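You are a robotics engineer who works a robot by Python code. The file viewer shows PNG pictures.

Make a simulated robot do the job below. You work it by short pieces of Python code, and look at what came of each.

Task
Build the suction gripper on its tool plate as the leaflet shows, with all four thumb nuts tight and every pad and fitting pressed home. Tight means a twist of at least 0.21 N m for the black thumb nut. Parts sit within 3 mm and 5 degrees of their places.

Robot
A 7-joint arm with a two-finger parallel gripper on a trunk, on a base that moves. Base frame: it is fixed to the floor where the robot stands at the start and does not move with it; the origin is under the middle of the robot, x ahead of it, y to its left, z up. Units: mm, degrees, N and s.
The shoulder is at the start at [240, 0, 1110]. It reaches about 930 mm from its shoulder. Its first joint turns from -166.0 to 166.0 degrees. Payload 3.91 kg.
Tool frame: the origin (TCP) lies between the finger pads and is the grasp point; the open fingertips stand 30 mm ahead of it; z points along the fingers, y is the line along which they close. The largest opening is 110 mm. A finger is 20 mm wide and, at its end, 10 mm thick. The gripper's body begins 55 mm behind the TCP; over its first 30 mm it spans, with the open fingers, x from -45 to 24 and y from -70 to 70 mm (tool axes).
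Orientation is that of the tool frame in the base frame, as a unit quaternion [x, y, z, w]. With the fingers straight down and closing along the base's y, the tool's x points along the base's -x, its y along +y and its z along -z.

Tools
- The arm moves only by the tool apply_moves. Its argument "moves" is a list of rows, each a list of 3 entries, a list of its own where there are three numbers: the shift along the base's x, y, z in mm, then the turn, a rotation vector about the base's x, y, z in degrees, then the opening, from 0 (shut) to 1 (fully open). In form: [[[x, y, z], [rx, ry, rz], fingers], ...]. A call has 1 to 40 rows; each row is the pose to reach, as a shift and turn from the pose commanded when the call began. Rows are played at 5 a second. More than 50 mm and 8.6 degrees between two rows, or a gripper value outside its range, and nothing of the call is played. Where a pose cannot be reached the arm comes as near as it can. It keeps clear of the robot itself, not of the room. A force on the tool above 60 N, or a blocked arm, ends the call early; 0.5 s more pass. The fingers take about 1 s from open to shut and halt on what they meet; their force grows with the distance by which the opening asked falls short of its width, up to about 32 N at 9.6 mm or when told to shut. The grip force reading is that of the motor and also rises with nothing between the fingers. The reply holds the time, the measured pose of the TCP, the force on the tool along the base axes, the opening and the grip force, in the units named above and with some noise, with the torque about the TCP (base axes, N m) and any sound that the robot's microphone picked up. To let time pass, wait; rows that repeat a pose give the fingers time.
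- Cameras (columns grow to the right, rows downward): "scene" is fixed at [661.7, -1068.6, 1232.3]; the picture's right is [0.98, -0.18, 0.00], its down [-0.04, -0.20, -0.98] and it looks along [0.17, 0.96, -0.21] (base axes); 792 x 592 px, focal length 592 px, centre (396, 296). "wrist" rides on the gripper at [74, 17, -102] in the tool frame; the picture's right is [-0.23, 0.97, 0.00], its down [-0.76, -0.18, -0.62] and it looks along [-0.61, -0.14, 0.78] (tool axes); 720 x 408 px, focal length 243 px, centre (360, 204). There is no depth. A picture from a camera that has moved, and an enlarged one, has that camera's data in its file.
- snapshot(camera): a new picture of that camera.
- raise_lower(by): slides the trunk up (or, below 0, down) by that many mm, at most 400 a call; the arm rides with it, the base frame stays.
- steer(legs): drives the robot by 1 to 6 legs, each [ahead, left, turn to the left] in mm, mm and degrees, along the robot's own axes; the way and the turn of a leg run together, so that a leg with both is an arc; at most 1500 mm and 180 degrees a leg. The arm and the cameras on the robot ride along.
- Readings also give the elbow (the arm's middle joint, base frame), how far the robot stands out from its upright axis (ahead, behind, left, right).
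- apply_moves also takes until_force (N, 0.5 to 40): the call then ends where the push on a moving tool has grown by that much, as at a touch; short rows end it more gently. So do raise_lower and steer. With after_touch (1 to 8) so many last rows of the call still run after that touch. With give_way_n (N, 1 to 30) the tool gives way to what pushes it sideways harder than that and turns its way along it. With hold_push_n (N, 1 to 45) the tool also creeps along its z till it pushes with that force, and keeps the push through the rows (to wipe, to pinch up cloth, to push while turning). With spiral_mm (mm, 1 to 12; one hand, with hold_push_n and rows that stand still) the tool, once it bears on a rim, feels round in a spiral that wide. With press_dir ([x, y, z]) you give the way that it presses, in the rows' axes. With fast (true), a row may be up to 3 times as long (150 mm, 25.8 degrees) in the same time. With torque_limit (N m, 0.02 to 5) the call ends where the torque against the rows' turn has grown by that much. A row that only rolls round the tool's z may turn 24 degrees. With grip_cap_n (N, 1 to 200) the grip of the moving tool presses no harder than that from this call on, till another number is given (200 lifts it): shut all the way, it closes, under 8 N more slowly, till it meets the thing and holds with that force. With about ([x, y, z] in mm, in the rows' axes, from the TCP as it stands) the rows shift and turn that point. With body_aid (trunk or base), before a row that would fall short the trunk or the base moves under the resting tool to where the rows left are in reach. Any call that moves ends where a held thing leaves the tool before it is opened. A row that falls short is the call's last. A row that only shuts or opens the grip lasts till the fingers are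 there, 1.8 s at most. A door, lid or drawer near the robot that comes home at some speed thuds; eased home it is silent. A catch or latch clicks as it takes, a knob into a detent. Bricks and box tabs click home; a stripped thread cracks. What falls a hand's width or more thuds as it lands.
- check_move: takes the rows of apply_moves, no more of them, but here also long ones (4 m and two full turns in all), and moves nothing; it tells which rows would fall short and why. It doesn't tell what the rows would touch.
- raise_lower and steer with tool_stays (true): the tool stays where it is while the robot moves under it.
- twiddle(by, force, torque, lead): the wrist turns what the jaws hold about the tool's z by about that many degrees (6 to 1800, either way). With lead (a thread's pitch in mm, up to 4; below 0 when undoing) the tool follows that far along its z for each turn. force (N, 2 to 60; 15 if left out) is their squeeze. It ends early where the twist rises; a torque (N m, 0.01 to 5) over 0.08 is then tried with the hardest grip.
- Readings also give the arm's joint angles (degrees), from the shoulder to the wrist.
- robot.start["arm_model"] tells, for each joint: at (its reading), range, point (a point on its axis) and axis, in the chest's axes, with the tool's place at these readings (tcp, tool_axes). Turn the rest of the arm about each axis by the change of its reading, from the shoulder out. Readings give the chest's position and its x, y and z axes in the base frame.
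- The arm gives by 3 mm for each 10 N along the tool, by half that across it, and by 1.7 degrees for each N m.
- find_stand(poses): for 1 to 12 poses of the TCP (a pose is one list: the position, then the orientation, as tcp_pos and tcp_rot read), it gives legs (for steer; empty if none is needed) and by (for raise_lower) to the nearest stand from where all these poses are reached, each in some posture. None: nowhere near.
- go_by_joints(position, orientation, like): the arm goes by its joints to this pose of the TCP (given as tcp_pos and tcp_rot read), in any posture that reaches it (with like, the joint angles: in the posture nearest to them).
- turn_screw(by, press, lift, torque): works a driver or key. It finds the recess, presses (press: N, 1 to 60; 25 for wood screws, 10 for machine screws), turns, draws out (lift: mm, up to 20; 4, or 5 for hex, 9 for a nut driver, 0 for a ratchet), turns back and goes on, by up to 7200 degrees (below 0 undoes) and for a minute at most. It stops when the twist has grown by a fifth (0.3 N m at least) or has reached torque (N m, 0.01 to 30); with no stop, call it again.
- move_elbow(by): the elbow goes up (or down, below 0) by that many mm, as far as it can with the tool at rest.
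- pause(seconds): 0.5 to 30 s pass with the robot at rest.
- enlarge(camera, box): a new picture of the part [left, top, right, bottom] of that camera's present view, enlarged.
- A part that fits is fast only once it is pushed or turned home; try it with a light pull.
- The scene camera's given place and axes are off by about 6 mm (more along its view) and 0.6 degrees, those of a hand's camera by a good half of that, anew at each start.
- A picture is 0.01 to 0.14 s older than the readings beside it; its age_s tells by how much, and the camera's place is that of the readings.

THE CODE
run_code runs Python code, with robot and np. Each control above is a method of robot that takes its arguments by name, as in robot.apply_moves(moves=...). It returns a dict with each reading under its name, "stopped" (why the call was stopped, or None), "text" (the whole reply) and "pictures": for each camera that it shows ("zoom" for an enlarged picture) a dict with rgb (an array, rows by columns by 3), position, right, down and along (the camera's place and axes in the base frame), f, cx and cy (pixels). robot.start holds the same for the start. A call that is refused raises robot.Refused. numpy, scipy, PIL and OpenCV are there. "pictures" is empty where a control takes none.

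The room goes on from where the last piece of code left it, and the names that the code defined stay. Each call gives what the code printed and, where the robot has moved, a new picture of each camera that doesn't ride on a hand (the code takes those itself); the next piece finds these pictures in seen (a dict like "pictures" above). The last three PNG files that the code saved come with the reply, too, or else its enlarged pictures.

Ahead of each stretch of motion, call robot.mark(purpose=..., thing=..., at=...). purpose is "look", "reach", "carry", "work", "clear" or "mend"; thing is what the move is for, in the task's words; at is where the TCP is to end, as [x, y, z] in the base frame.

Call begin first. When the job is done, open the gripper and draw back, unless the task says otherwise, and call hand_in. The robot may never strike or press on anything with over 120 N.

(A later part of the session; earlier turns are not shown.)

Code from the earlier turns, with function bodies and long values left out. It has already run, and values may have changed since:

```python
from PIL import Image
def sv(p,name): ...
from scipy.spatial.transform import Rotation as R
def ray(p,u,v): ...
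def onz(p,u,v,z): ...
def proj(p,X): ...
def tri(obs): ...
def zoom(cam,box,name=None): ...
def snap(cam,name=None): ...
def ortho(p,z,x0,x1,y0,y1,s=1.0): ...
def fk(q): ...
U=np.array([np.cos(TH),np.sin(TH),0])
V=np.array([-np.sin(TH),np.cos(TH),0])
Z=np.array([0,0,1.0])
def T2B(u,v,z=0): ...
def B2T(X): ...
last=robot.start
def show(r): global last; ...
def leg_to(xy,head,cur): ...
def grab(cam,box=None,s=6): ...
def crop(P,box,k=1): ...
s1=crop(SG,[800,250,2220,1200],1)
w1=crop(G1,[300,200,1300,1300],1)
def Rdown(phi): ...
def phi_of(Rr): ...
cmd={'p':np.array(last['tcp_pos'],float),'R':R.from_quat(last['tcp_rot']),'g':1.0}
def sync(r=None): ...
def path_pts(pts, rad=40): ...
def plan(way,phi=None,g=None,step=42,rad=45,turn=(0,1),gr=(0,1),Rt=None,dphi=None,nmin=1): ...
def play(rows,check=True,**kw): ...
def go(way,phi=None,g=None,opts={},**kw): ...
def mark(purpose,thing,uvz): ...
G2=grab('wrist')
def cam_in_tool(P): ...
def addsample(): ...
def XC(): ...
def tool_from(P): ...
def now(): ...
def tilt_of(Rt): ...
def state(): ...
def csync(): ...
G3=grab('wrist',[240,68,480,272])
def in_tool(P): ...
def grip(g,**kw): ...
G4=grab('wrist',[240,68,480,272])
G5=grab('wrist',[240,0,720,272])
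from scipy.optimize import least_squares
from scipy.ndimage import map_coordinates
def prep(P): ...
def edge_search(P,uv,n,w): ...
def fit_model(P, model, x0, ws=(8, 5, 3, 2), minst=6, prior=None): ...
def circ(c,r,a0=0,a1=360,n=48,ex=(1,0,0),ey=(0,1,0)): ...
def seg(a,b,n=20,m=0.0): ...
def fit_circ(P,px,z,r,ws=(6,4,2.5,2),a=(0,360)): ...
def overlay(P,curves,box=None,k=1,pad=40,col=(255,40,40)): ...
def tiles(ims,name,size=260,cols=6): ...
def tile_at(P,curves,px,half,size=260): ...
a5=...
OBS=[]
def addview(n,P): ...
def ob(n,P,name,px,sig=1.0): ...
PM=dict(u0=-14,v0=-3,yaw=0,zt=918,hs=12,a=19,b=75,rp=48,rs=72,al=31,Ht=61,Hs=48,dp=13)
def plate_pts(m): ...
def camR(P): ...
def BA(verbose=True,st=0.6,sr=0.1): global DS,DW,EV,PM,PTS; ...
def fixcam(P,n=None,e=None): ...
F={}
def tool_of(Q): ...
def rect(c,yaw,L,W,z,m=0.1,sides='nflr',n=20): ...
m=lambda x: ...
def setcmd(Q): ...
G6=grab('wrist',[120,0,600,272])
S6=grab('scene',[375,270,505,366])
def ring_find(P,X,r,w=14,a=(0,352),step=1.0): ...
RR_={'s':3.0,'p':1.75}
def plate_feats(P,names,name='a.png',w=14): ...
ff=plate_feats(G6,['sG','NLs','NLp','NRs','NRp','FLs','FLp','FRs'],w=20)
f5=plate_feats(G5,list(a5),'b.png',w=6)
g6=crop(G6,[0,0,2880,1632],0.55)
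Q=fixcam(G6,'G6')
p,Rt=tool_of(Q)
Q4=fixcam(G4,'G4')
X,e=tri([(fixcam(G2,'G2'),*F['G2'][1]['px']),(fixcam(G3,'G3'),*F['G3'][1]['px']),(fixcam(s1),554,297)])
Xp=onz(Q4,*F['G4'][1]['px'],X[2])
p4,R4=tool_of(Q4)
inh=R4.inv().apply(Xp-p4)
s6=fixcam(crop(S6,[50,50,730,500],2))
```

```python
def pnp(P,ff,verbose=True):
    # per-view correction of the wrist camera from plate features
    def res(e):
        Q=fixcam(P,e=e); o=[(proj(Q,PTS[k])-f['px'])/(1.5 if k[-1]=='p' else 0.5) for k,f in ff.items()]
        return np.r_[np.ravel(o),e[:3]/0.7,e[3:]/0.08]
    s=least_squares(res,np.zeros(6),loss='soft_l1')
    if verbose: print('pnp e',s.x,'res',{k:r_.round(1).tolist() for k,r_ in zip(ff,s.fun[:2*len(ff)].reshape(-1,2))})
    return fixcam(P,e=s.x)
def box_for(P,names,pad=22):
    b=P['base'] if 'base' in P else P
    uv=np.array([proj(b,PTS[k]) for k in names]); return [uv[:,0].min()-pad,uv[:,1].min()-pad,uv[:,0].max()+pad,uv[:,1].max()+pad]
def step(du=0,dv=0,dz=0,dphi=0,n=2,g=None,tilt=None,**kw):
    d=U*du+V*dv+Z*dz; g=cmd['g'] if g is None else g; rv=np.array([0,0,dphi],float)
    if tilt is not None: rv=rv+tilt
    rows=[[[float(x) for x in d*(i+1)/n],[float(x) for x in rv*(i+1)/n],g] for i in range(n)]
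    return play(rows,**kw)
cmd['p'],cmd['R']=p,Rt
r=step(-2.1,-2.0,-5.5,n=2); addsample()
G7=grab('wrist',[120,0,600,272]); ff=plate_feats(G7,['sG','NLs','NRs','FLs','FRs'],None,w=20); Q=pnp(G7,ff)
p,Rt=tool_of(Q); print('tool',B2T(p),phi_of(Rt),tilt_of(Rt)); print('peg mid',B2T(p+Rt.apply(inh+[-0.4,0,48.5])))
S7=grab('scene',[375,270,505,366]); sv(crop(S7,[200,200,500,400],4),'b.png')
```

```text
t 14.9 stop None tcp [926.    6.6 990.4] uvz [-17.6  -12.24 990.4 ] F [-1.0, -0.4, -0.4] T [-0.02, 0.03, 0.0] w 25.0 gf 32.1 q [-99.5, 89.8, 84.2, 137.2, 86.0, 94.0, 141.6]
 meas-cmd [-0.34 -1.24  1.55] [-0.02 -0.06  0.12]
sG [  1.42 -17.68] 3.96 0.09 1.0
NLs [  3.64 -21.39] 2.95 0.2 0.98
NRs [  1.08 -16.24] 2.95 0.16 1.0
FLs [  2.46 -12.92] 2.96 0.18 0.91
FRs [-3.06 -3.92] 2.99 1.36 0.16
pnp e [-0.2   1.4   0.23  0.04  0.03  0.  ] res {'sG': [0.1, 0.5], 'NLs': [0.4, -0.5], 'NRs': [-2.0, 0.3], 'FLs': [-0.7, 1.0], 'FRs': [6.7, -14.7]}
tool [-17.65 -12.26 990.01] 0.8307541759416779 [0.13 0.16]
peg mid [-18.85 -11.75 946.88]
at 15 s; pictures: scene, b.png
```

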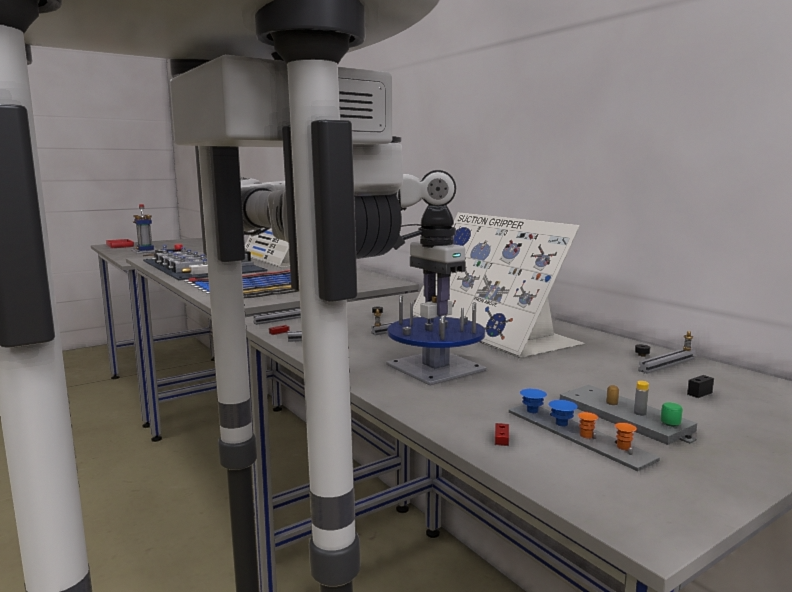

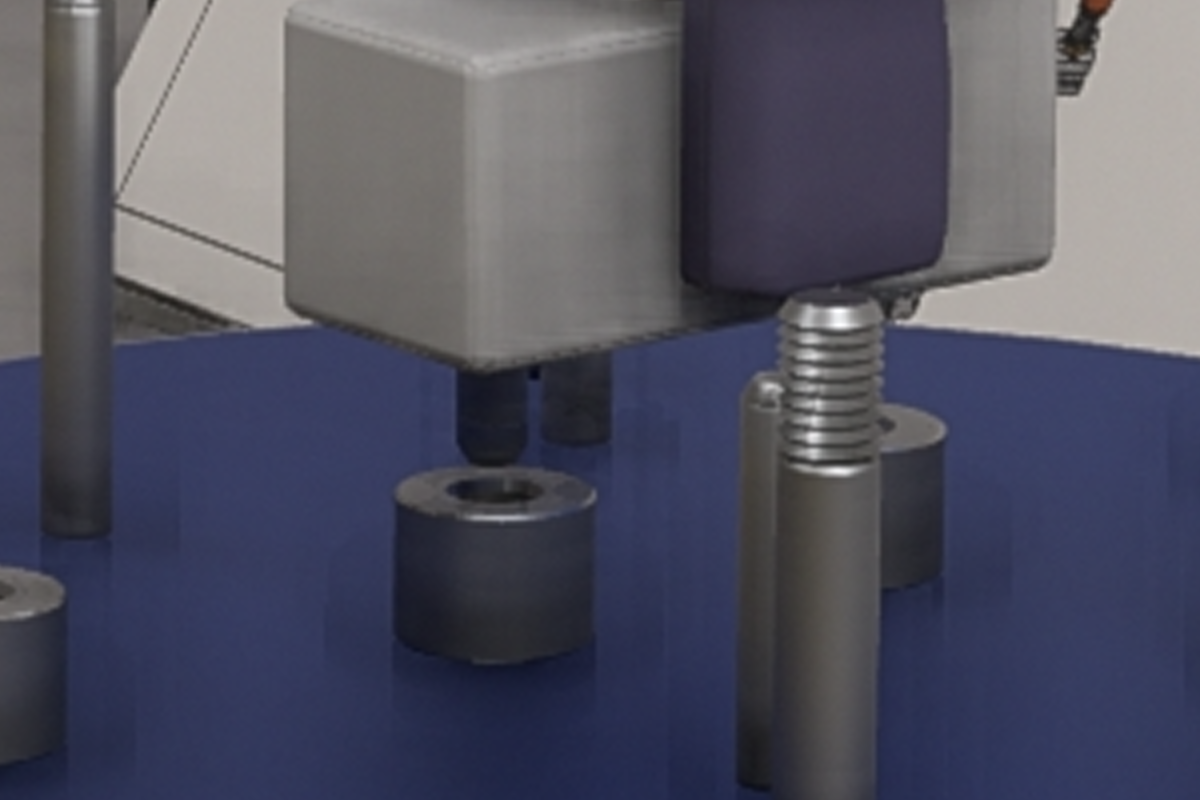

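```python
mark('work','white block',(-17,-11,976))
def press(du,dv,dz,force,per=2.0,lead=2.0,dphi=0,**kw):
    n=int(np.ceil(abs(dz)/per)); rows=[]
    for i in range(1,n+1):
        z=dz*i/n; a=min(1,abs(z)/lead); d=U*du*a+V*dv*a+Z*z
        rows.append([[float(x) for x in d],[0,0,float(dphi*a)],cmd['g']])
    r=play(rows,until_force=force,**kw); print(r['text'].split('time:')[0]); return r
cmd['p'],cmd['R']=p,Rt
r=press(0.7,0.7,-22,22); print(r['text'])
S7=grab('scene',[375,270,505,366]); sv(crop(S7,[200,200,500,400],4),'b.png')
```

```text
t 17.9 stop stopped in row 11: the force on the tool changed by as much as was asked; the commanded pose now lies on the row's line, as far along as the tool got tcp [926.3   9.6 976.4] uvz [-16.09  -9.63 976.4 ] F [-0.8, 0.6, 1.4] T [0.1, 0.03, 0.01] w 25.0 gf 32.2 q [-99.4, 89.1, 86.5, 137.0, 88.2, 93.0, 141.9]

heard snap

time: 17.9
tcp_pos: [926.3, 9.6, 976.4]
tcp_rot: [-0.218, 0.976, 0.002, 0.002]
force: [-0.8, 0.6, 1.4]
torque: [0.1, 0.03, 0.01]
grip_width: 25.0
grasp_force: 32.2
joint angles: [-99.4, 89.1, 86.5, 137.0, 88.2, 93.0, 141.9]
elbow: [567.8, 52.9, 1163.4]
joints allow a turn about the tool's z of: [30.0, -310.0]
trunk travel left (down, up): [-680.0, 2.0]
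robot x, y, heading: [521.3, -365.2, 24.5]
stands out: [573.0, 340.0, 427.0, 340.0]
chest position: [648.9, -303.7, 1165.3]
chest axes: [[0.9095, 0.4156, 0.0], [-0.4156, 0.9095, -0.0001], [0.0, 0.0, 1.0]]
heard: snap
stopped in row 11: the force on the tool changed by as much as was asked; the commanded pose now lies on the row's line, as far along as the tool got
at 18 s; pictures: scene, b.png
```

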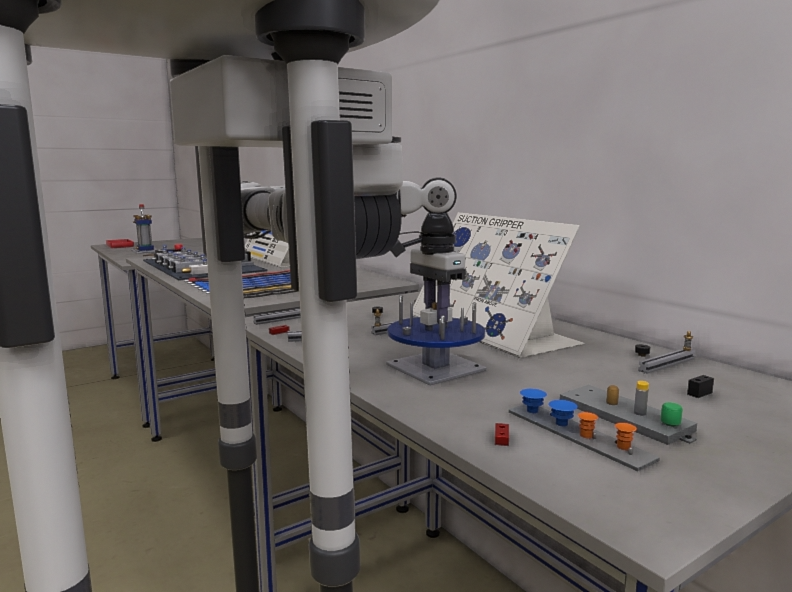

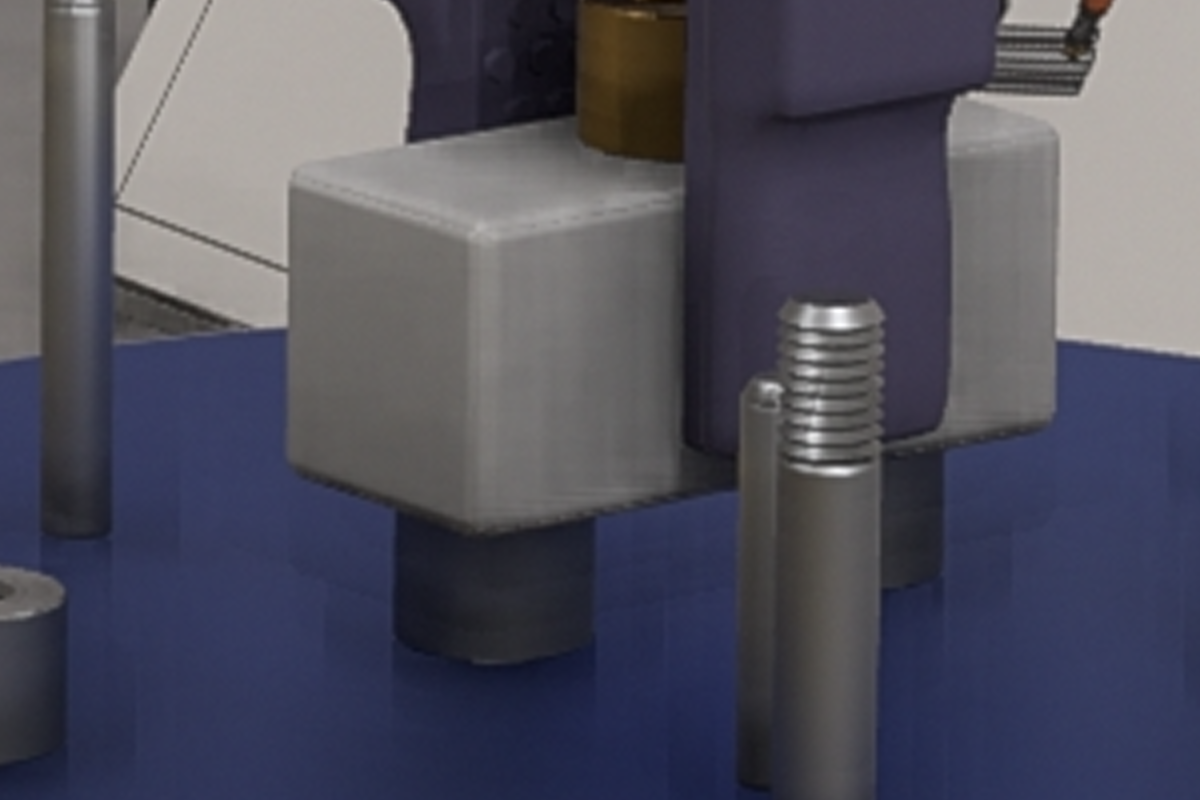

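```python
s1f=fixcam(s1); g2=fixcam(crop(G2,[1850,1280,2650,1632],2),'G2'); sv(g2,'a.png')
for z in (877,880):
    b=B2T(onz(s1f,1228,350,z)); s=B2T(onz(s1f,1274,335,z)); print(z,b,s,np.linalg.norm(b-s),np.degrees(np.arctan2(*(b-s)[1::-1])))
print('nut',B2T(onz(s1f,898,149,870)),'arm',B2T(onz(s1f,1173,60,912)),B2T(onz(s1f,897,248,872)))
for k in ('redS','redB','trayc','tBL0','tBL'): print(k,B2T(PTS[k]))
print(B2T(onz(fixcam(w1,'G1'),557,128,852)),B2T(onz(s1f,93,745,852)))
```

```text
877 [ 268.63 -372.9   877.  ] [ 291.59 -373.69  877.  ] 22.975257287103442 178.03891499695692
880 [ 260.5  -377.13  880.  ] [ 283.27 -377.91  880.  ] 22.782314102773967 178.03891499695678
nut [ 386.55 -190.44  870.  ] arm [ 426.78 -261.66  912.  ] [ 285.55 -256.94  872.  ]
redS [-138.11 -317.32  865.33]
redB [-121.83 -300.77  865.24]
trayc [ -51.46 -475.31  855.73]
tBL0 [  46.36 -262.25  853.79]
tBL [  47.09 -262.2   864.24]
[-137.43 -330.71  852.  ] [-138.03 -331.    852.  ]
at 18 s; pictures: a.png
```

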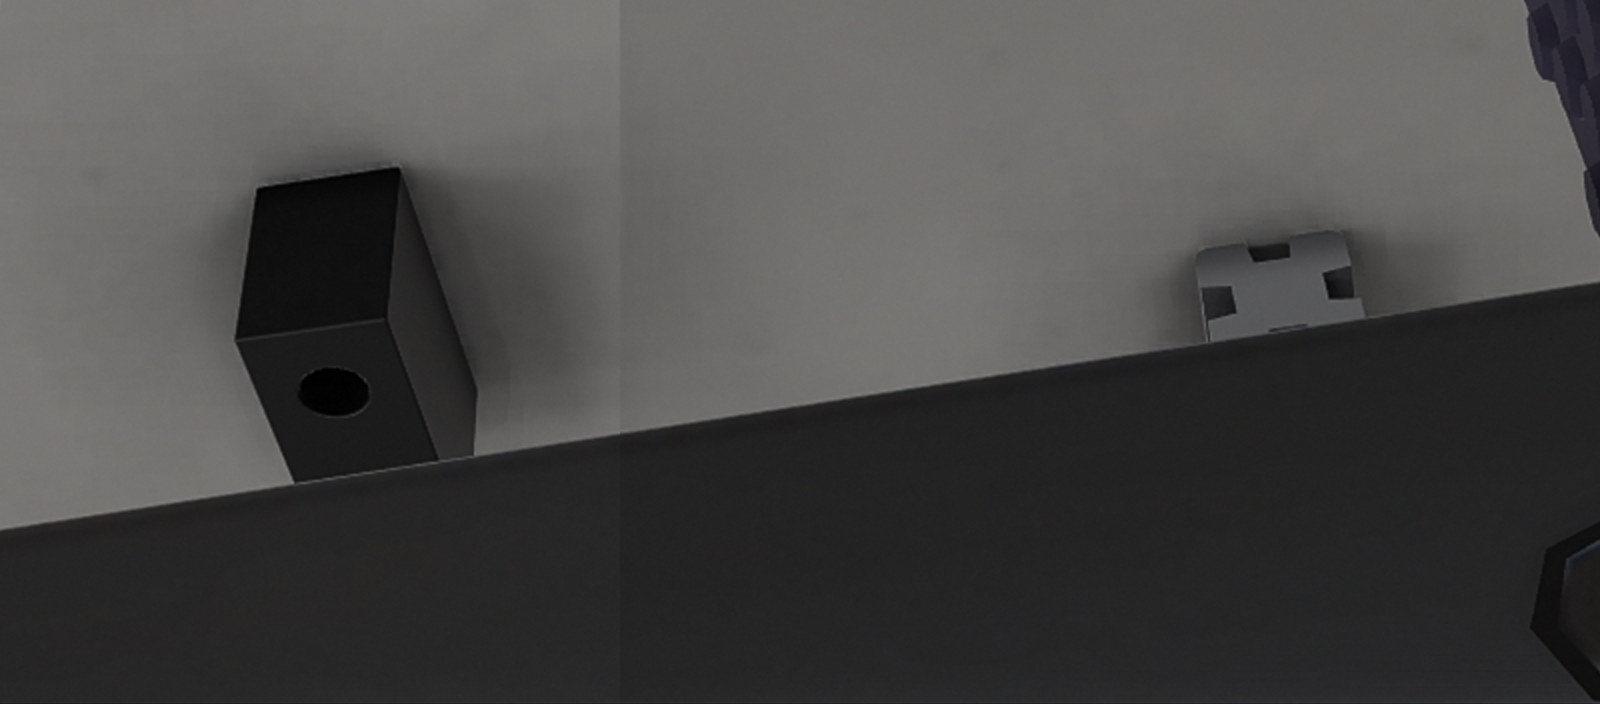

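```python
print(B2T(tri([(g2,334,391),(s1f,1228,350)])[0]),tri([(g2,334,391),(s1f,1228,350)])[1])
def W2G(w): return w/110.0
mark('clear','white block',(-16,-10,1030))
r=grip(W2G(42))
mark('reach','black spacer',(278,-374,886))
r=go([(-16,-10,1050),(150,-230,1040),(270,-374,965)],phi=-2,rad=70,turn=(0.2,1)); addsample(); state(); print(r['elbow'])
G8=grab('wrist',[240,0,600,272]); sv(crop(G8,[0,0,2160,1632],0.6),'a.png')
```

```text
[ 264.31 -375.36  878.85] [0.29, 0.29]
t 18.6 stop None tcp [927.    7.1 975.5] uvz [-16.48 -12.2  975.5 ] F [0.8, 0.2, 0.9] T [0.04, -0.01, 0.0] w 42.2 gf 0.0 q [-99.4, 89.0, 86.6, 137.2, 88.4, 92.9, 141.7]
t 21.9 stop None tcp [1337.5 -207.6  964.8] uvz [ 269.3 -376.8  964.8] F [0.0, -0.8, 0.6] T [-0.01, 0.01, 0.02] w 42.2 gf 0.2 q [-20.4, 93.3, 93.3, 79.2, 86.0, 87.5, 123.5]
 meas-cmd [ 0.51 -2.84 -0.2 ] [-0.04  0.22  0.07]
 est uvz [ 268.64 -376.71  964.51] phi -1.88 tilt [-0.26  0.2 ]
[1019.2, -37.6, 1183.6]
at 22 s; pictures: scene, a.png
```

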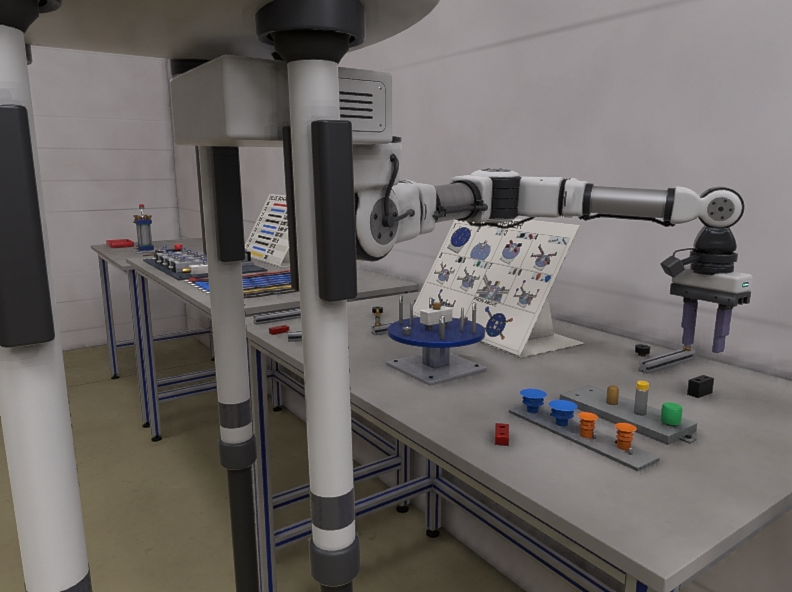

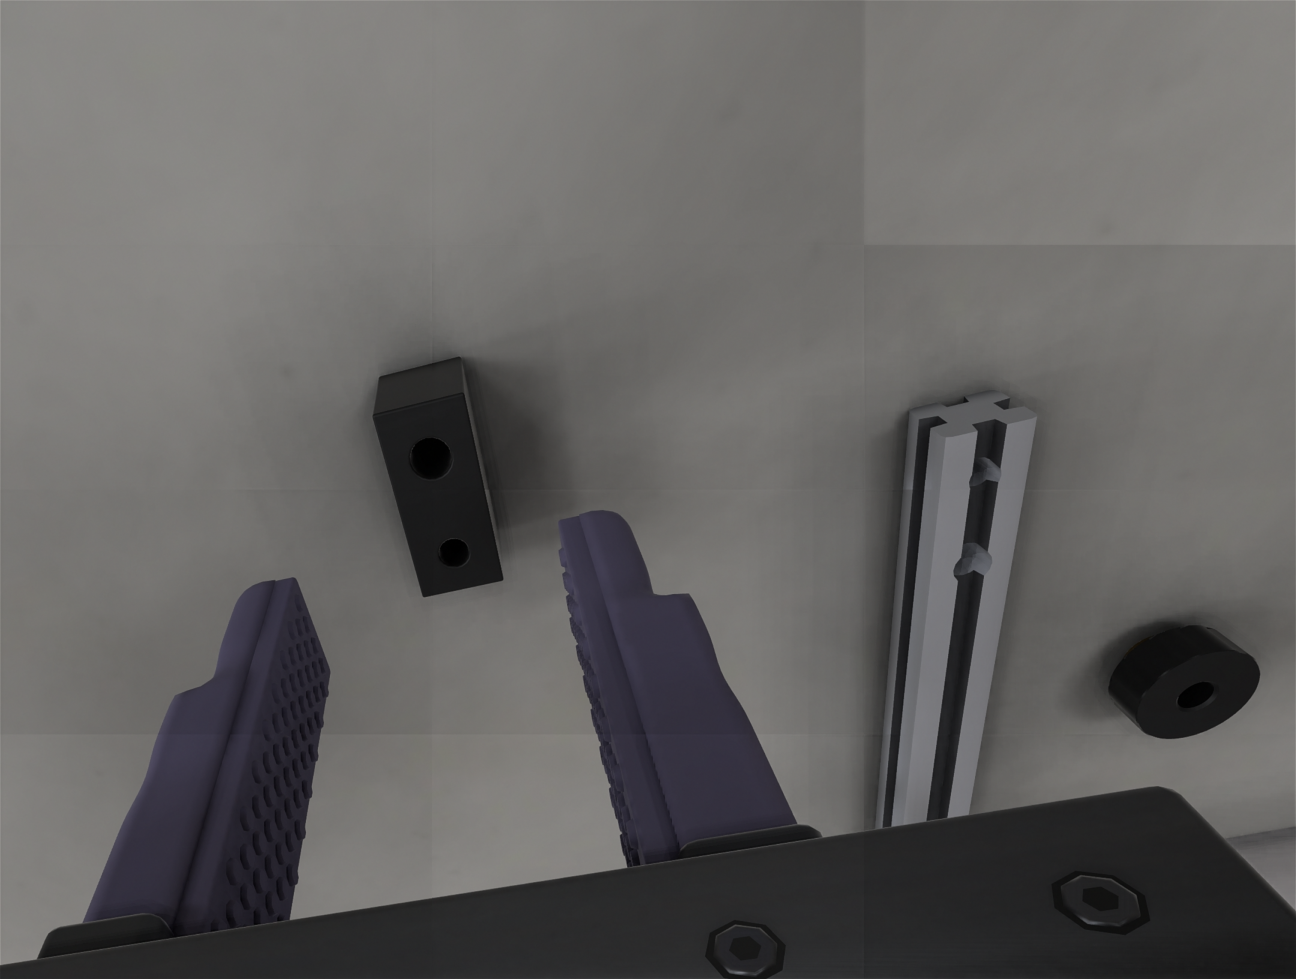

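```python
def fuse(P):
    c,Rx=XC(); Rc=camR(P); Rt=Rc*Rx.inv(); d=(P['tcp']+Rt.apply(c))-P['position']
    return fixcam(P,e=np.r_[Rc.inv().apply(d)*0.5,0,0,0])
def bright(im,gam=0.5): return (255*(im/255.)**gam).astype(np.uint8)
def axes(th):
    a=np.radians(th+24.3); return np.array([np.cos(a),np.sin(a),0]),np.array([-np.sin(a),np.cos(a),0])
def gam(P,g=0.55):
    Q=dict(P); Q.pop('fl',None); Q['rgb']=bright(P['rgb'],g); return Q
Q=gam(fuse(G8)); q8=crop(Q,[0,0,2160,1632],0.6)
b=onz(q8,431,458,878.8); s=onz(q8,454,552,878.8); print(B2T(b),B2T(s),np.linalg.norm(b-s))
def spm(x):
    ex,ey=axes(x[2]); c=np.array([x[0],x[1],878.8])
    return rect(c+ex*x[8],x[2],x[3],x[4],878.8)+[circ(c+ex*x[5]/2,x[6]),circ(c-ex*x[5]/2,x[7])]
c=(b+s)/2
x,q=fit_model(Q,spm,[c[0],c[1],178,45,20,23,4.6,3.6,0],minst=3); print(B2T(np.r_[x[:2],0]),x[2:],q)
Image.fromarray(overlay(Q,spm(x),k=2)).save('a.png')
print('arm',[B2T(onz(q8,*p_,872)) for p_ in [(989,472),(975,562),(943,437),(1037,416)]],'nut',B2T(onz(q8,1196,695,870)), tri([(q8,1196,695),(s1f,898,149)]),B2T(tri([(q8,1196,695),(s1f,898,149)])[0]))
```

```text
[ 264.13 -376.73  878.8 ] [ 287.2  -377.31  878.8 ] 23.078198173810097
[ 275.92 -377.03    0.  ] [178.61  45.2   19.96  23.15   4.6    3.54   1.26] {'med': 0.09331825279372083, 'inl': 0.8579545454545454}
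arm [array([ 302.56, -254.89,  872.  ]), array([ 325.86, -255.43,  872.  ]), array([ 291.35, -265.79,  872.  ]), array([ 291.75, -246.26,  872.  ])] nut [ 385.81 -190.96  870.  ] (array([1366.99,    9.36,  870.36]), [0.06, 0.06]) [ 385.45 -191.2   870.36]
at 22 s; pictures: a.png
```

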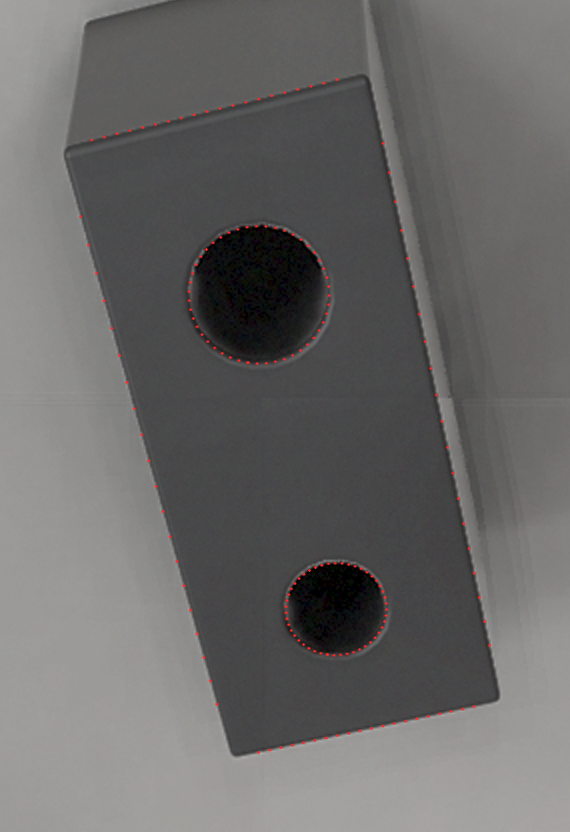

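```python
def blend(a=0.7):
    P=robot.snapshot(camera='wrist')['pictures']['wrist']; p,Rt=tool_from(P); p=(p+np.array(last['tcp_pos']))/2
    cmd['p']=cmd['p']+a*(p-cmd['p']); cmd['R']=R.from_rotvec(a*(Rt*cmd['R'].inv()).as_rotvec())*cmd['R']
blend()
r=go([(275.9,-377,925),(275.9,-377,889)],phi=-1.4,step=30); addsample(); state()
r=grip(0); addsample(); state()
G9=grab('wrist',[240,68,480,272]); sv(gam(crop(G9,[0,0,1440,1224],0.7)),'a.png')
```

```text
t 23.1 stop None tcp [1342.4 -206.3  887.4] uvz [ 274.3  -377.64  887.4 ] F [0.5, 0.1, -0.4] T [0.01, 0.01, 0.03] w 42.2 gf 0.0 q [-19.0, 87.6, 97.9, 76.2, 90.4, 81.8, 124.3]
 meas-cmd [-1.19 -1.24 -1.6 ] [-0.16  0.2  -0.17]
 est uvz [ 275.   -376.82  888.58] phi -1.48 tilt [-0.14  0.11]
t 24.1 stop None tcp [1342.4 -206.1  887.5] uvz [ 274.38 -377.45  887.5 ] F [-0.2, 0.1, -1.1] T [-0.02, 0.03, -0.02] w 19.3 gf 31.9 q [-19.0, 87.6, 97.9, 76.3, 90.4, 81.8, 124.3]
 est uvz [ 274.97 -376.75  888.63] phi -1.48 tilt [-0.1  0.1]
at 24 s; pictures: scene, a.png
```

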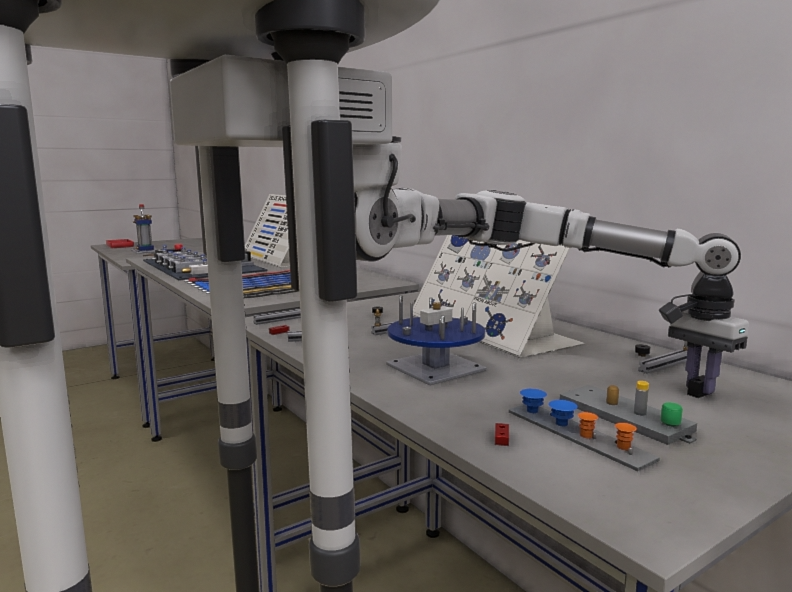

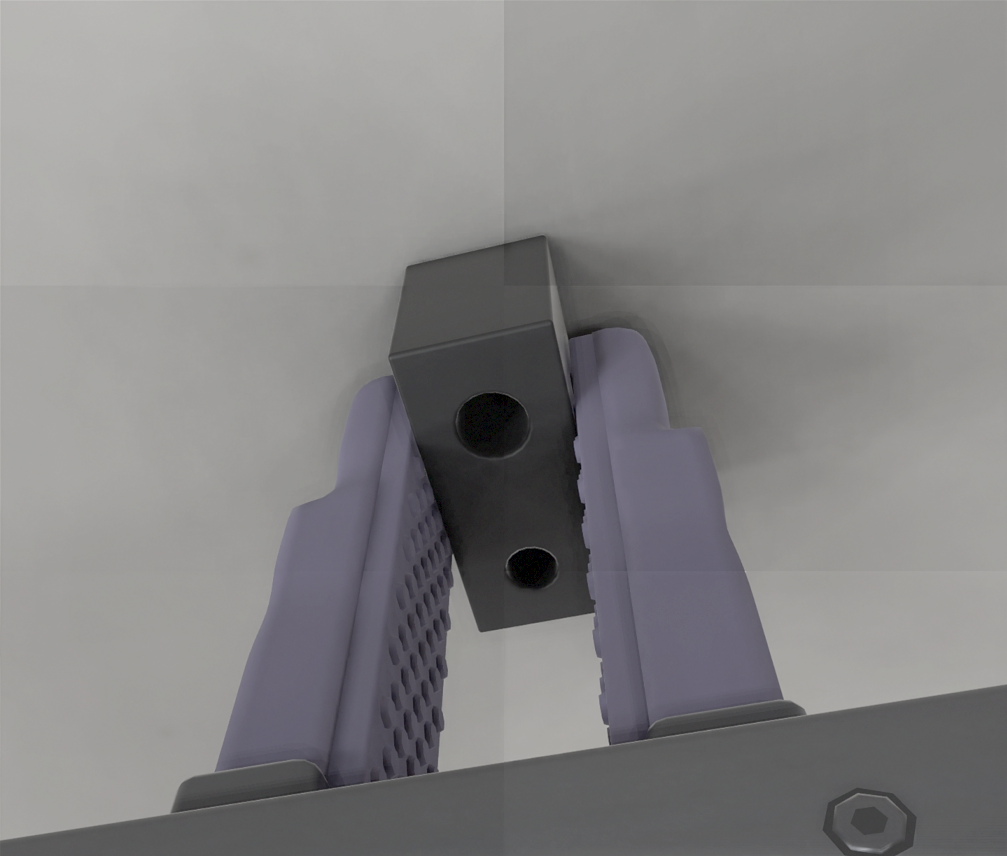

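```python
def sp_model(x,sides='nflr'):
    ex,ey=axes(x[2]); c=np.array([x[0],x[1],x[3]])
    return rect(c+ex*1.0,x[2],x[4],x[5],x[3]-0.15,sides=sides)+[circ(c+ex*11.5,x[6]),circ(c-ex*11.5,x[7])]
def fit_spacer(Q,c,th,name=None,sides='nflr',ws=(10,6,3,2)):
    m=lambda x:sp_model(x,sides)
    x,q=fit_model(Q,m,[c[0],c[1],th,c[2],45,20,4.58,3.54],ws=ws,minst=3,prior=lambda y:[(y[4]-44.95)/0.1,(y[5]-19.9)/0.1,(y[6]-4.58)/0.1,(y[7]-3.54)/0.1])
    print('spacer',B2T(np.r_[x[:2],x[3]]),'th %.2f'%x[2],x[4:],q)
    if name: Image.fromarray(overlay(Q,m(x),k=1.5)).save(name)
    return np.array([x[0],x[1],x[3]]),x[2]
fit_spacer(gam(fuse(G8)),T2B(275.9,-377,878.8),178.6)
Q=gam(fuse(G9)); c,th=fit_spacer(Q,T2B(275.9,-377,878.8),178.6,'a.png')
def inhand(Q,c,th):
    p,Rt=tool_of(Q); h=dict(c=Rt.inv().apply(c-p),ex=Rt.inv().apply(axes(th)[0]),up=Rt.inv().apply(Z)); print('inhand',h['c'],'dth %.2f'%(th-phi_of(Rt)),h['up']*57.3); return h
H=inhand(Q,c,th)
```

```text
spacer [ 275.47 -376.86  880.06] th 178.62 [45.28 19.86  4.57  3.52] {'med': 0.1855088863217425, 'inl': 0.7443181818181818}
spacer [ 274.54 -376.56  880.2 ] th 178.58 [43.82 19.75  4.59  3.56] {'med': 0.34657730650671825, 'inl': 0.6477272727272727}
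inhand [0.14 0.52 7.87] dth 180.06 [  0.11   0.1  -57.3 ]
at 24 s; pictures: a.png
```

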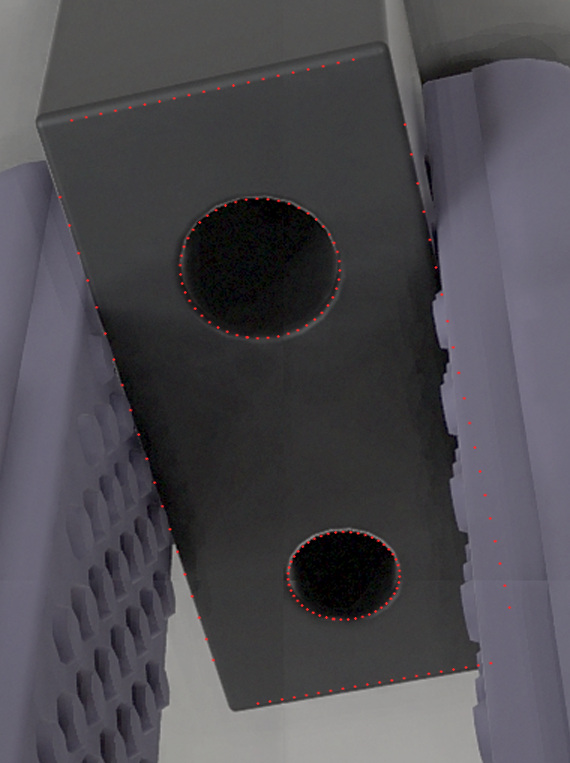

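```python
def fit_holes(Q,c,th,name=None,ws=(8,5,3,2),rb=4.58,rs=3.54):
    def m(x):
        ex,ey=axes(x[2]); c=np.array([x[0],x[1],x[3]]); return [circ(c+ex*11.5,x[4]),circ(c-ex*11.5,x[5])]
    x,q=fit_model(Q,m,[c[0],c[1],th,c[2],rb,rs],ws=ws,minst=3)
    print('holes',B2T(np.r_[x[:2],x[3]]),'th %.2f'%x[2],x[4:],q)
    if name: Image.fromarray(overlay(Q,m(x),k=2)).save(name)
    return np.array([x[0],x[1],x[3]]),x[2]
fit_holes(gam(fuse(G8)),T2B(275.9,-377,878.8),178.6)
c,th=fit_holes(Q,c,th); H=inhand(Q,c,th)
ANG={'NL':120,'FL':60,'NR':240,'FR':300}
def seat(k):
    return (PTS[k+'s']+PTS[k+'p'])/2, ANG[k]+PM['yaw']
def tool_for(H,c,th,z):
    # tool pose (fingers down) that puts the held part's centre over c, at direction th
    ex=H['ex']; a=np.degrees(np.arctan2(ex[1],-ex[0])); phi=(th-a+90)%360-90
    p=np.array(c)-Rdown(phi).apply(H['c']); t=B2T(p); t[2]=z; return t,phi
cs,ths=seat('FR'); print(B2T(PTS['FRs']))
t,phi=tool_for(H,cs,ths,PTS['FRs'][2]+35+8); print(t,phi)
mark('carry','black spacer',(t[0],t[1],967))
blend()
r=go([(275,-377,975),(130,-210,1050),(t[0],t[1],1055),t],phi=phi,rad=60,turn=(0.08,0.92)); addsample(); state(); print(r['elbow'])
G10=grab('wrist',[120,0,600,272]); sv(crop(G10,[0,0,2880,1632],0.55),'a.png')
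S10=grab('scene',[400,250,530,346]); sv(crop(S10,[200,200,650,576],3),'b.png')
```

```text
holes [ 275.44 -376.9   880.2 ] th 178.67 [4.57 3.54] {'med': 0.3190747519415603, 'inl': 0.71875}
holes [ 274.53 -376.6   880.19] th 178.67 [4.59 3.57] {'med': 0.3256000549743513, 'inl': 0.7395833333333334}
inhand [0.14 0.49 7.87] dth 180.15 [  0.11   0.1  -57.3 ]
[ 20.43 -75.33 989.27]
[  14.88  -65.03 1032.27] 120.55711772239908
t 28.6 stop None tcp [ 978.2  -28.1 1033.2] uvz [  15.7   -65.35 1033.2 ] F [0.0, 0.3, 0.9] T [-0.01, -0.01, 0.04] w 19.3 gf 32.5 q [-89.5, 103.2, 82.5, 135.0, 75.6, 85.9, 13.9]
 meas-cmd [0.88 0.05 0.94] [ 0.11 -0.03 -0.02]
 est uvz [  15.61  -65.43 1031.54] phi 120.48 tilt [0.1  0.12]
[629.0, 71.2, 1254.6]
at 29 s; pictures: scene, a.png, b.png
```

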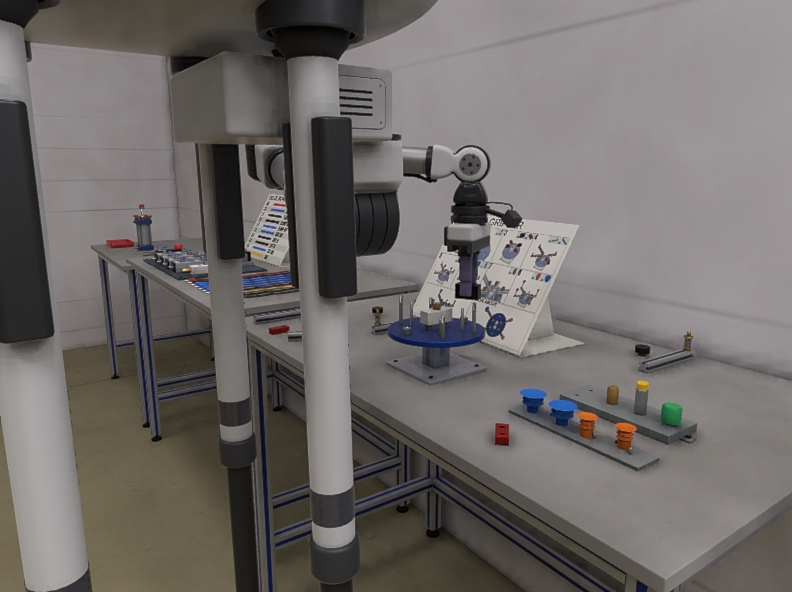

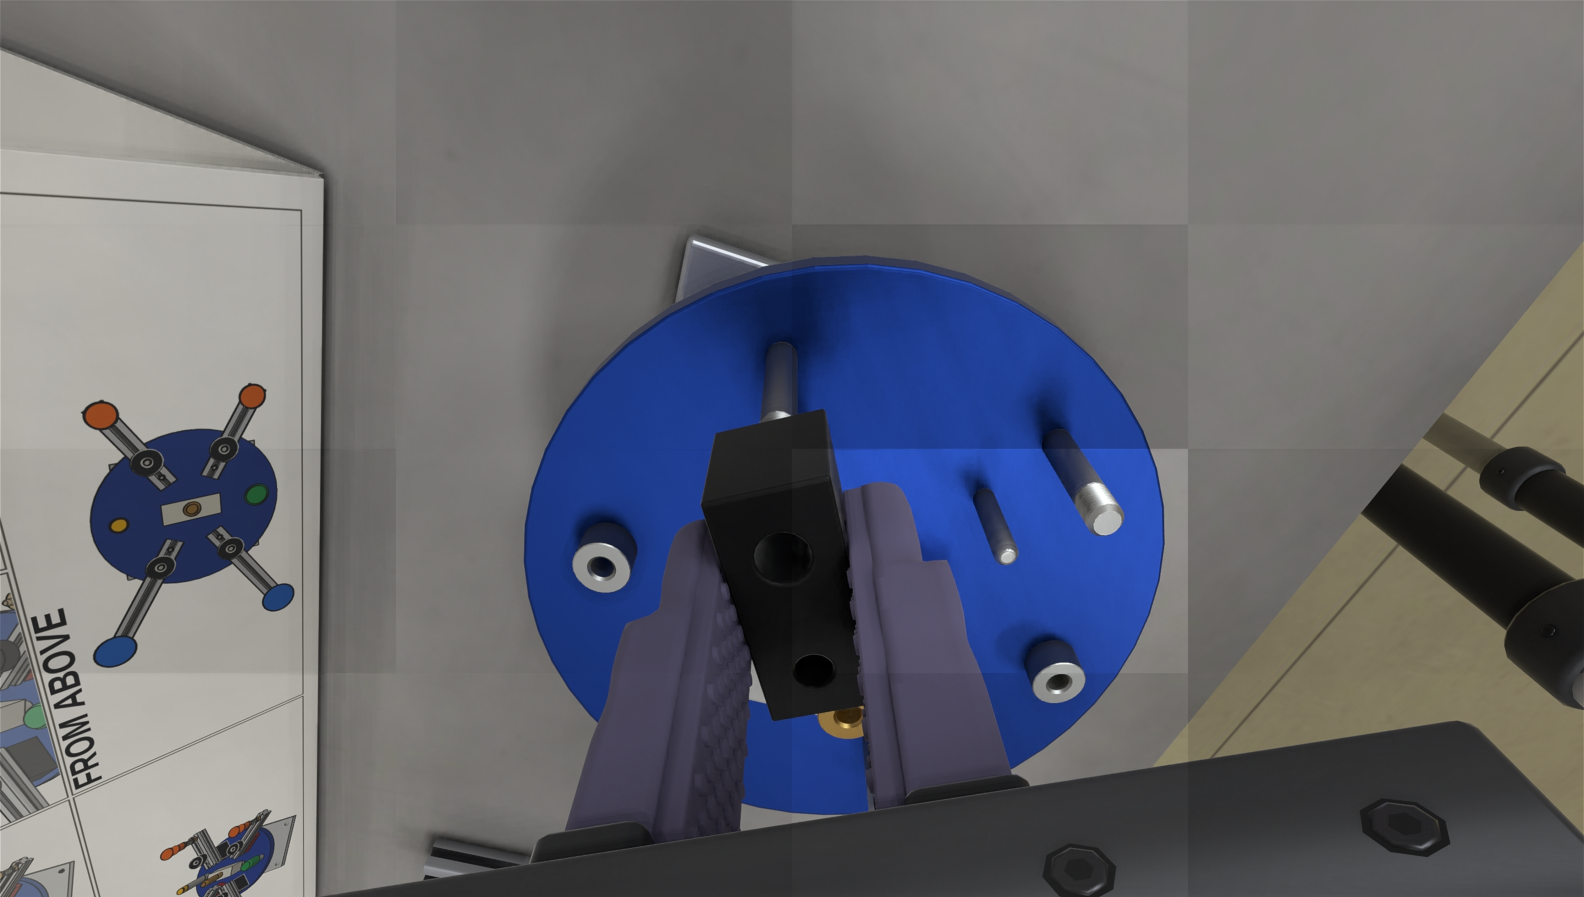

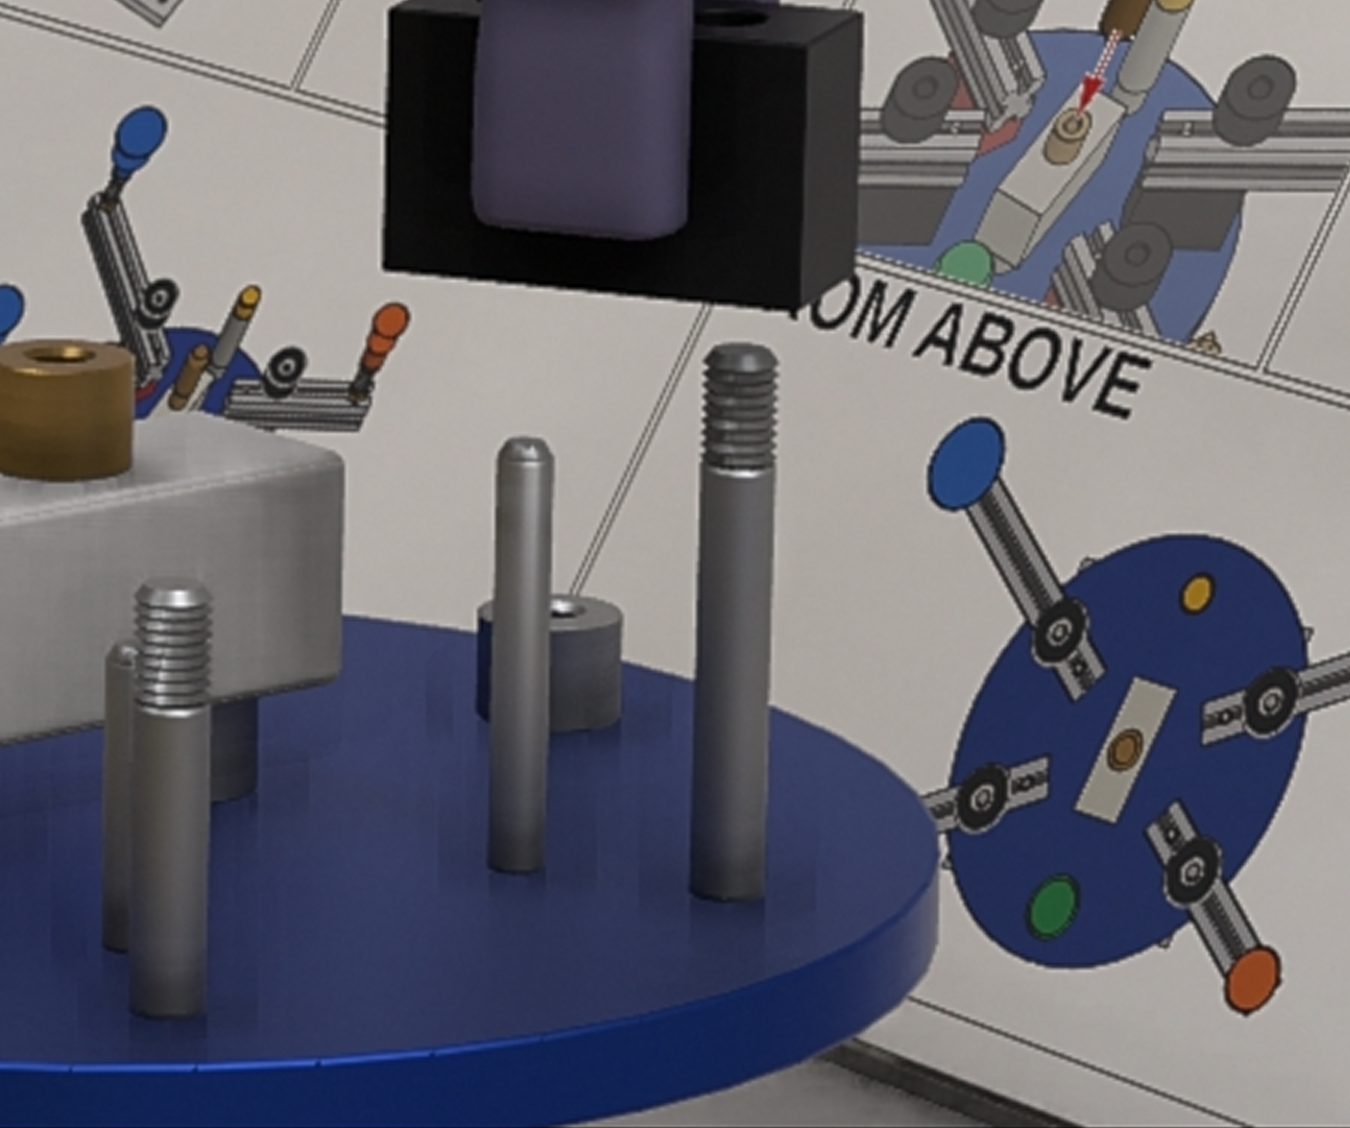

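```python
ff=plate_feats(G10,['sG','sY','NRs','NRp'],'a.png',w=25)
for k,f in ff.items(): ob('G10',G10,k,f['px'],0.5 if k[-1]!='p' else 1.5)
BA()
Q=fixcam(G9,e=np.zeros(6)); c,th=fit_holes(gam(Q),T2B(274.5,-376.6,880.5),178.6); H=inhand(Q,c,th)
def report(Q,H,k,depth):
    p,Rt=tool_of(Q); c=p+Rt.apply(H['c']); up=Rt.apply(H['up']); ex=Rt.apply(H['ex']); cb=c-up*depth
    cs,ths=seat(k); th=np.degrees(np.arctan2(ex@V,ex@U)); e=B2T(cs)-B2T(cb); dth=(ths-th+180)%360-180
    print('tool',B2T(p),'phi %.2f'%phi_of(Rt),'tilt',tilt_of(Rt),'| need du,dv',e[:2],'dth %.2f'%dth,'gap to stud top %.1f'%(cb[2]-PTS[k+'s'][2]),'part tilt',np.degrees([up@U,up@V]))
    cmd['p'],cmd['R']=p,Rt
    return e,dth,c,ex,up
e,dth,c,ex,up=report(fixcam(G10,'G10'),H,'FR',26)
ey=np.cross(up,ex); cur=[]
for a in (23.5,-21.5):
    for b in (10,-10): cur.append(seg(c+ex*a+ey*b,c+ex*a+ey*b-up*26,12))
cur+=[circ(c+ex*11.5,4.58),circ(PTS['FRs'],3),circ(PTS['FRs0'],4),circ(PTS['FRp0'],3)]
Image.fromarray(overlay(fixcam(S10),cur,k=4,pad=15)).save('b.png')
```

```text
sG [ -9.67 -15.18] 3.94 0.09 0.98
sY [-15.97 -17.81] 3.95 0.11 1.0
NRs [-13.21 -23.6 ] 2.98 0.12 0.98
NRp [-12.44 -24.41] 1.87 0.39 0.76
{'u0': (-15.85, 0.53), 'v0': (-11.03, 0.54), 'yaw': (0.7, 0.12), 'zt': (931.56, 3.08), 'hs': (11.55, 0.13), 'a': (18.02, 0.06), 'b': (70.03, 0.16), 'rp': (51.97, 0.13), 'rs': (75.03, 0.17), 'al': (30.02, 0.02), 'Ht': (57.52, 0.17), 'Hs': (43.55, 0.15), 'dp': (12.03, 0.11)}
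DW [-0.32  1.54  1.59  0.14 -0.04 -0.13] [0.51 1.93 2.39 0.07 0.09 0.1 ] DS [-1.34 -3.28  6.58 -0.33 -0.17  0.07]
G5 [-0.39 -0.18  0.41 -0.02 -0.03  0.04]
G1 [ 0.05  0.    0.09 -0.05  0.03 -0.02]
G2 [-0.04 -0.56 -0.66  0.1   0.01 -0.02]
G3 [ 0.1   0.88 -0.06 -0.02  0.01 -0.05]
G4 [-0.32  0.17  0.26 -0.02 -0.04  0.01]
G6 [ 0.7  -0.29  0.16  0.04  0.02  0.  ]
G10 [ 0.04  0.28 -0.26  0.   -0.01  0.02]
rms 0.5336943855946606 [('G6', 'NLp', array([ 0.5, -2.1])), ('G10', 'NRp', array([-0.4,  2.3]))]
holes [ 273.74 -375.98  884.29] th 179.36 [3.8  3.18] {'med': 0.5498595812514759, 'inl': 0.59375}
inhand [1.24 0.74 4.48] dth 180.84 [  0.11   0.1  -57.3 ]
tool [  15.58  -65.39 1031.92] phi 120.46 tilt [0.1  0.11] | need du,dv [0.95 1.09] dth -0.60 gap to stud top 12.4 part tilt [-0.13 -0.25]
at 29 s; pictures: a.png, b.png
```

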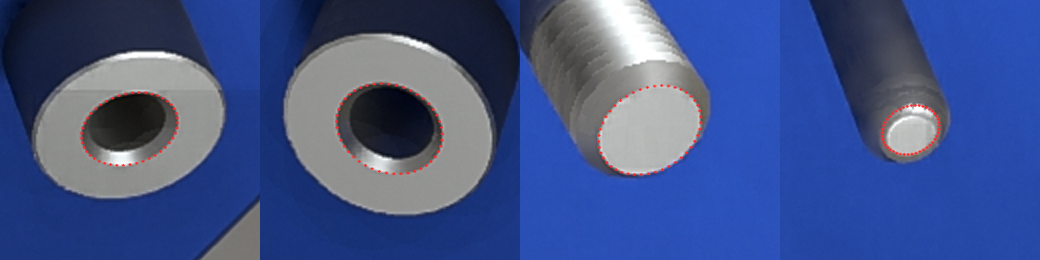

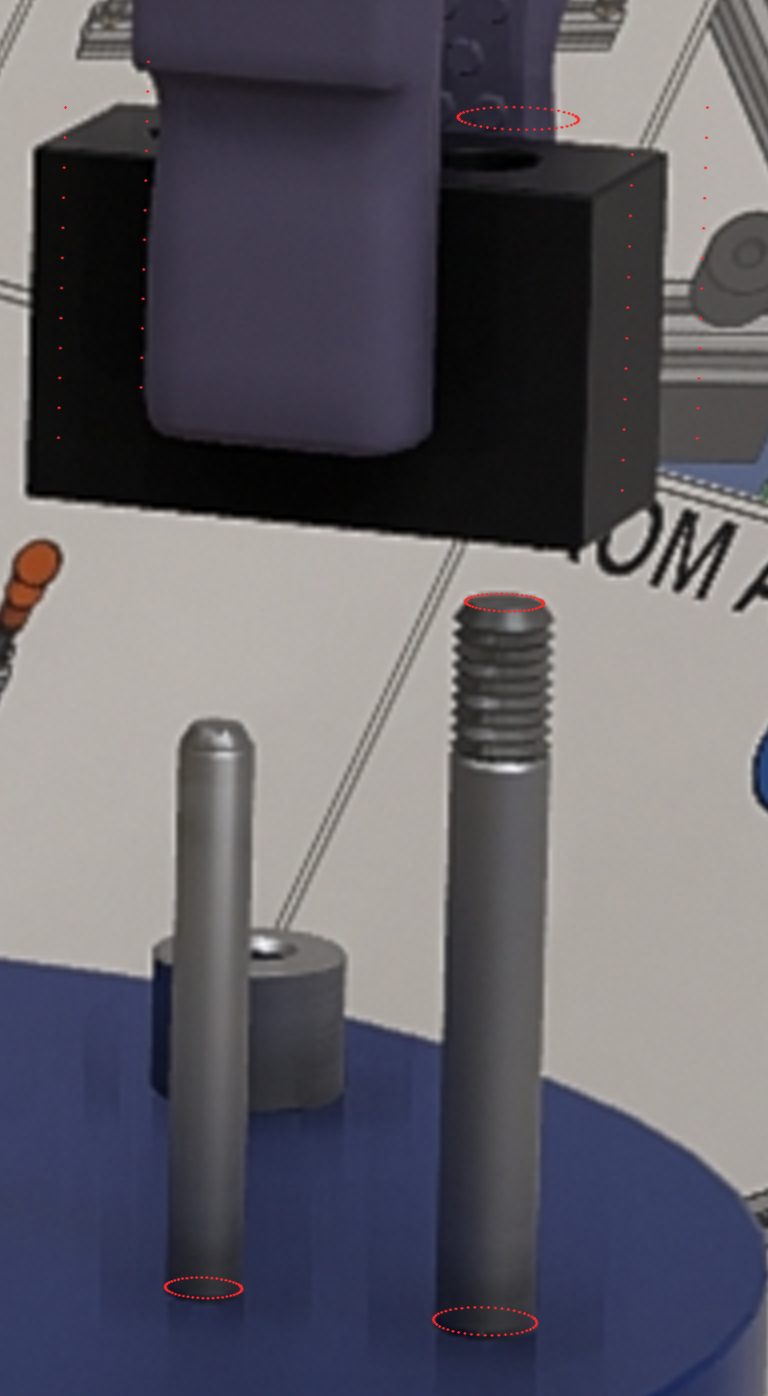

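```python
def holes_from(Q,pb,ps,name=None,**kw):
    z=Q['position'][2]-100; b=onz(Q,*pb,z); s=onz(Q,*ps,z); k=23/np.linalg.norm(b-s)
    b=Q['position']+(b-Q['position'])*k; s=Q['position']+(s-Q['position'])*k; d=b-s
    return fit_holes(Q,(b+s)/2,np.degrees(np.arctan2(d@V,d@U)),name,**kw)
Q=gam(fuse(G9)); c,th=holes_from(Q,(704,607),(760,812),'a.png',ws=(4,3,2)); H=inhand(Q,c,th)
e,dth,c,ex,up=report(fixcam(G10,'G10'),H,'FR',26)
def sp_over(S,c,ex,up,h,k,name):
    ey=np.cross(up,ex); cur=[]
    for a in (23.5,-21.5):
        for b in (10,-10): cur.append(seg(c+ex*a+ey*b,c+ex*a+ey*b-up*h,12))
    cur+=[circ(c+ex*11.5,4.58),circ(PTS[k+'s'],3),circ(PTS[k+'p'],2)]
    Image.fromarray(overlay(fixcam(S),cur,k=5,pad=15)).save(name)
sp_over(S10,c,ex,up,26,'FR','b.png')
```

```text
holes [ 276.54 -376.87  880.05] th 178.65 [4.59 3.57] {'med': 0.32577477617776784, 'inl': 0.7395833333333334}
inhand [-1.87  0.27  8.08] dth 180.13 [  0.11   0.1  -57.3 ]
tool [  15.58  -65.39 1031.92] phi 120.46 tilt [0.1  0.11] | need du,dv [ 2.11 -1.84] dth 0.11 gap to stud top 8.8 part tilt [-0.13 -0.25]
at 29 s; pictures: a.png, b.png
```

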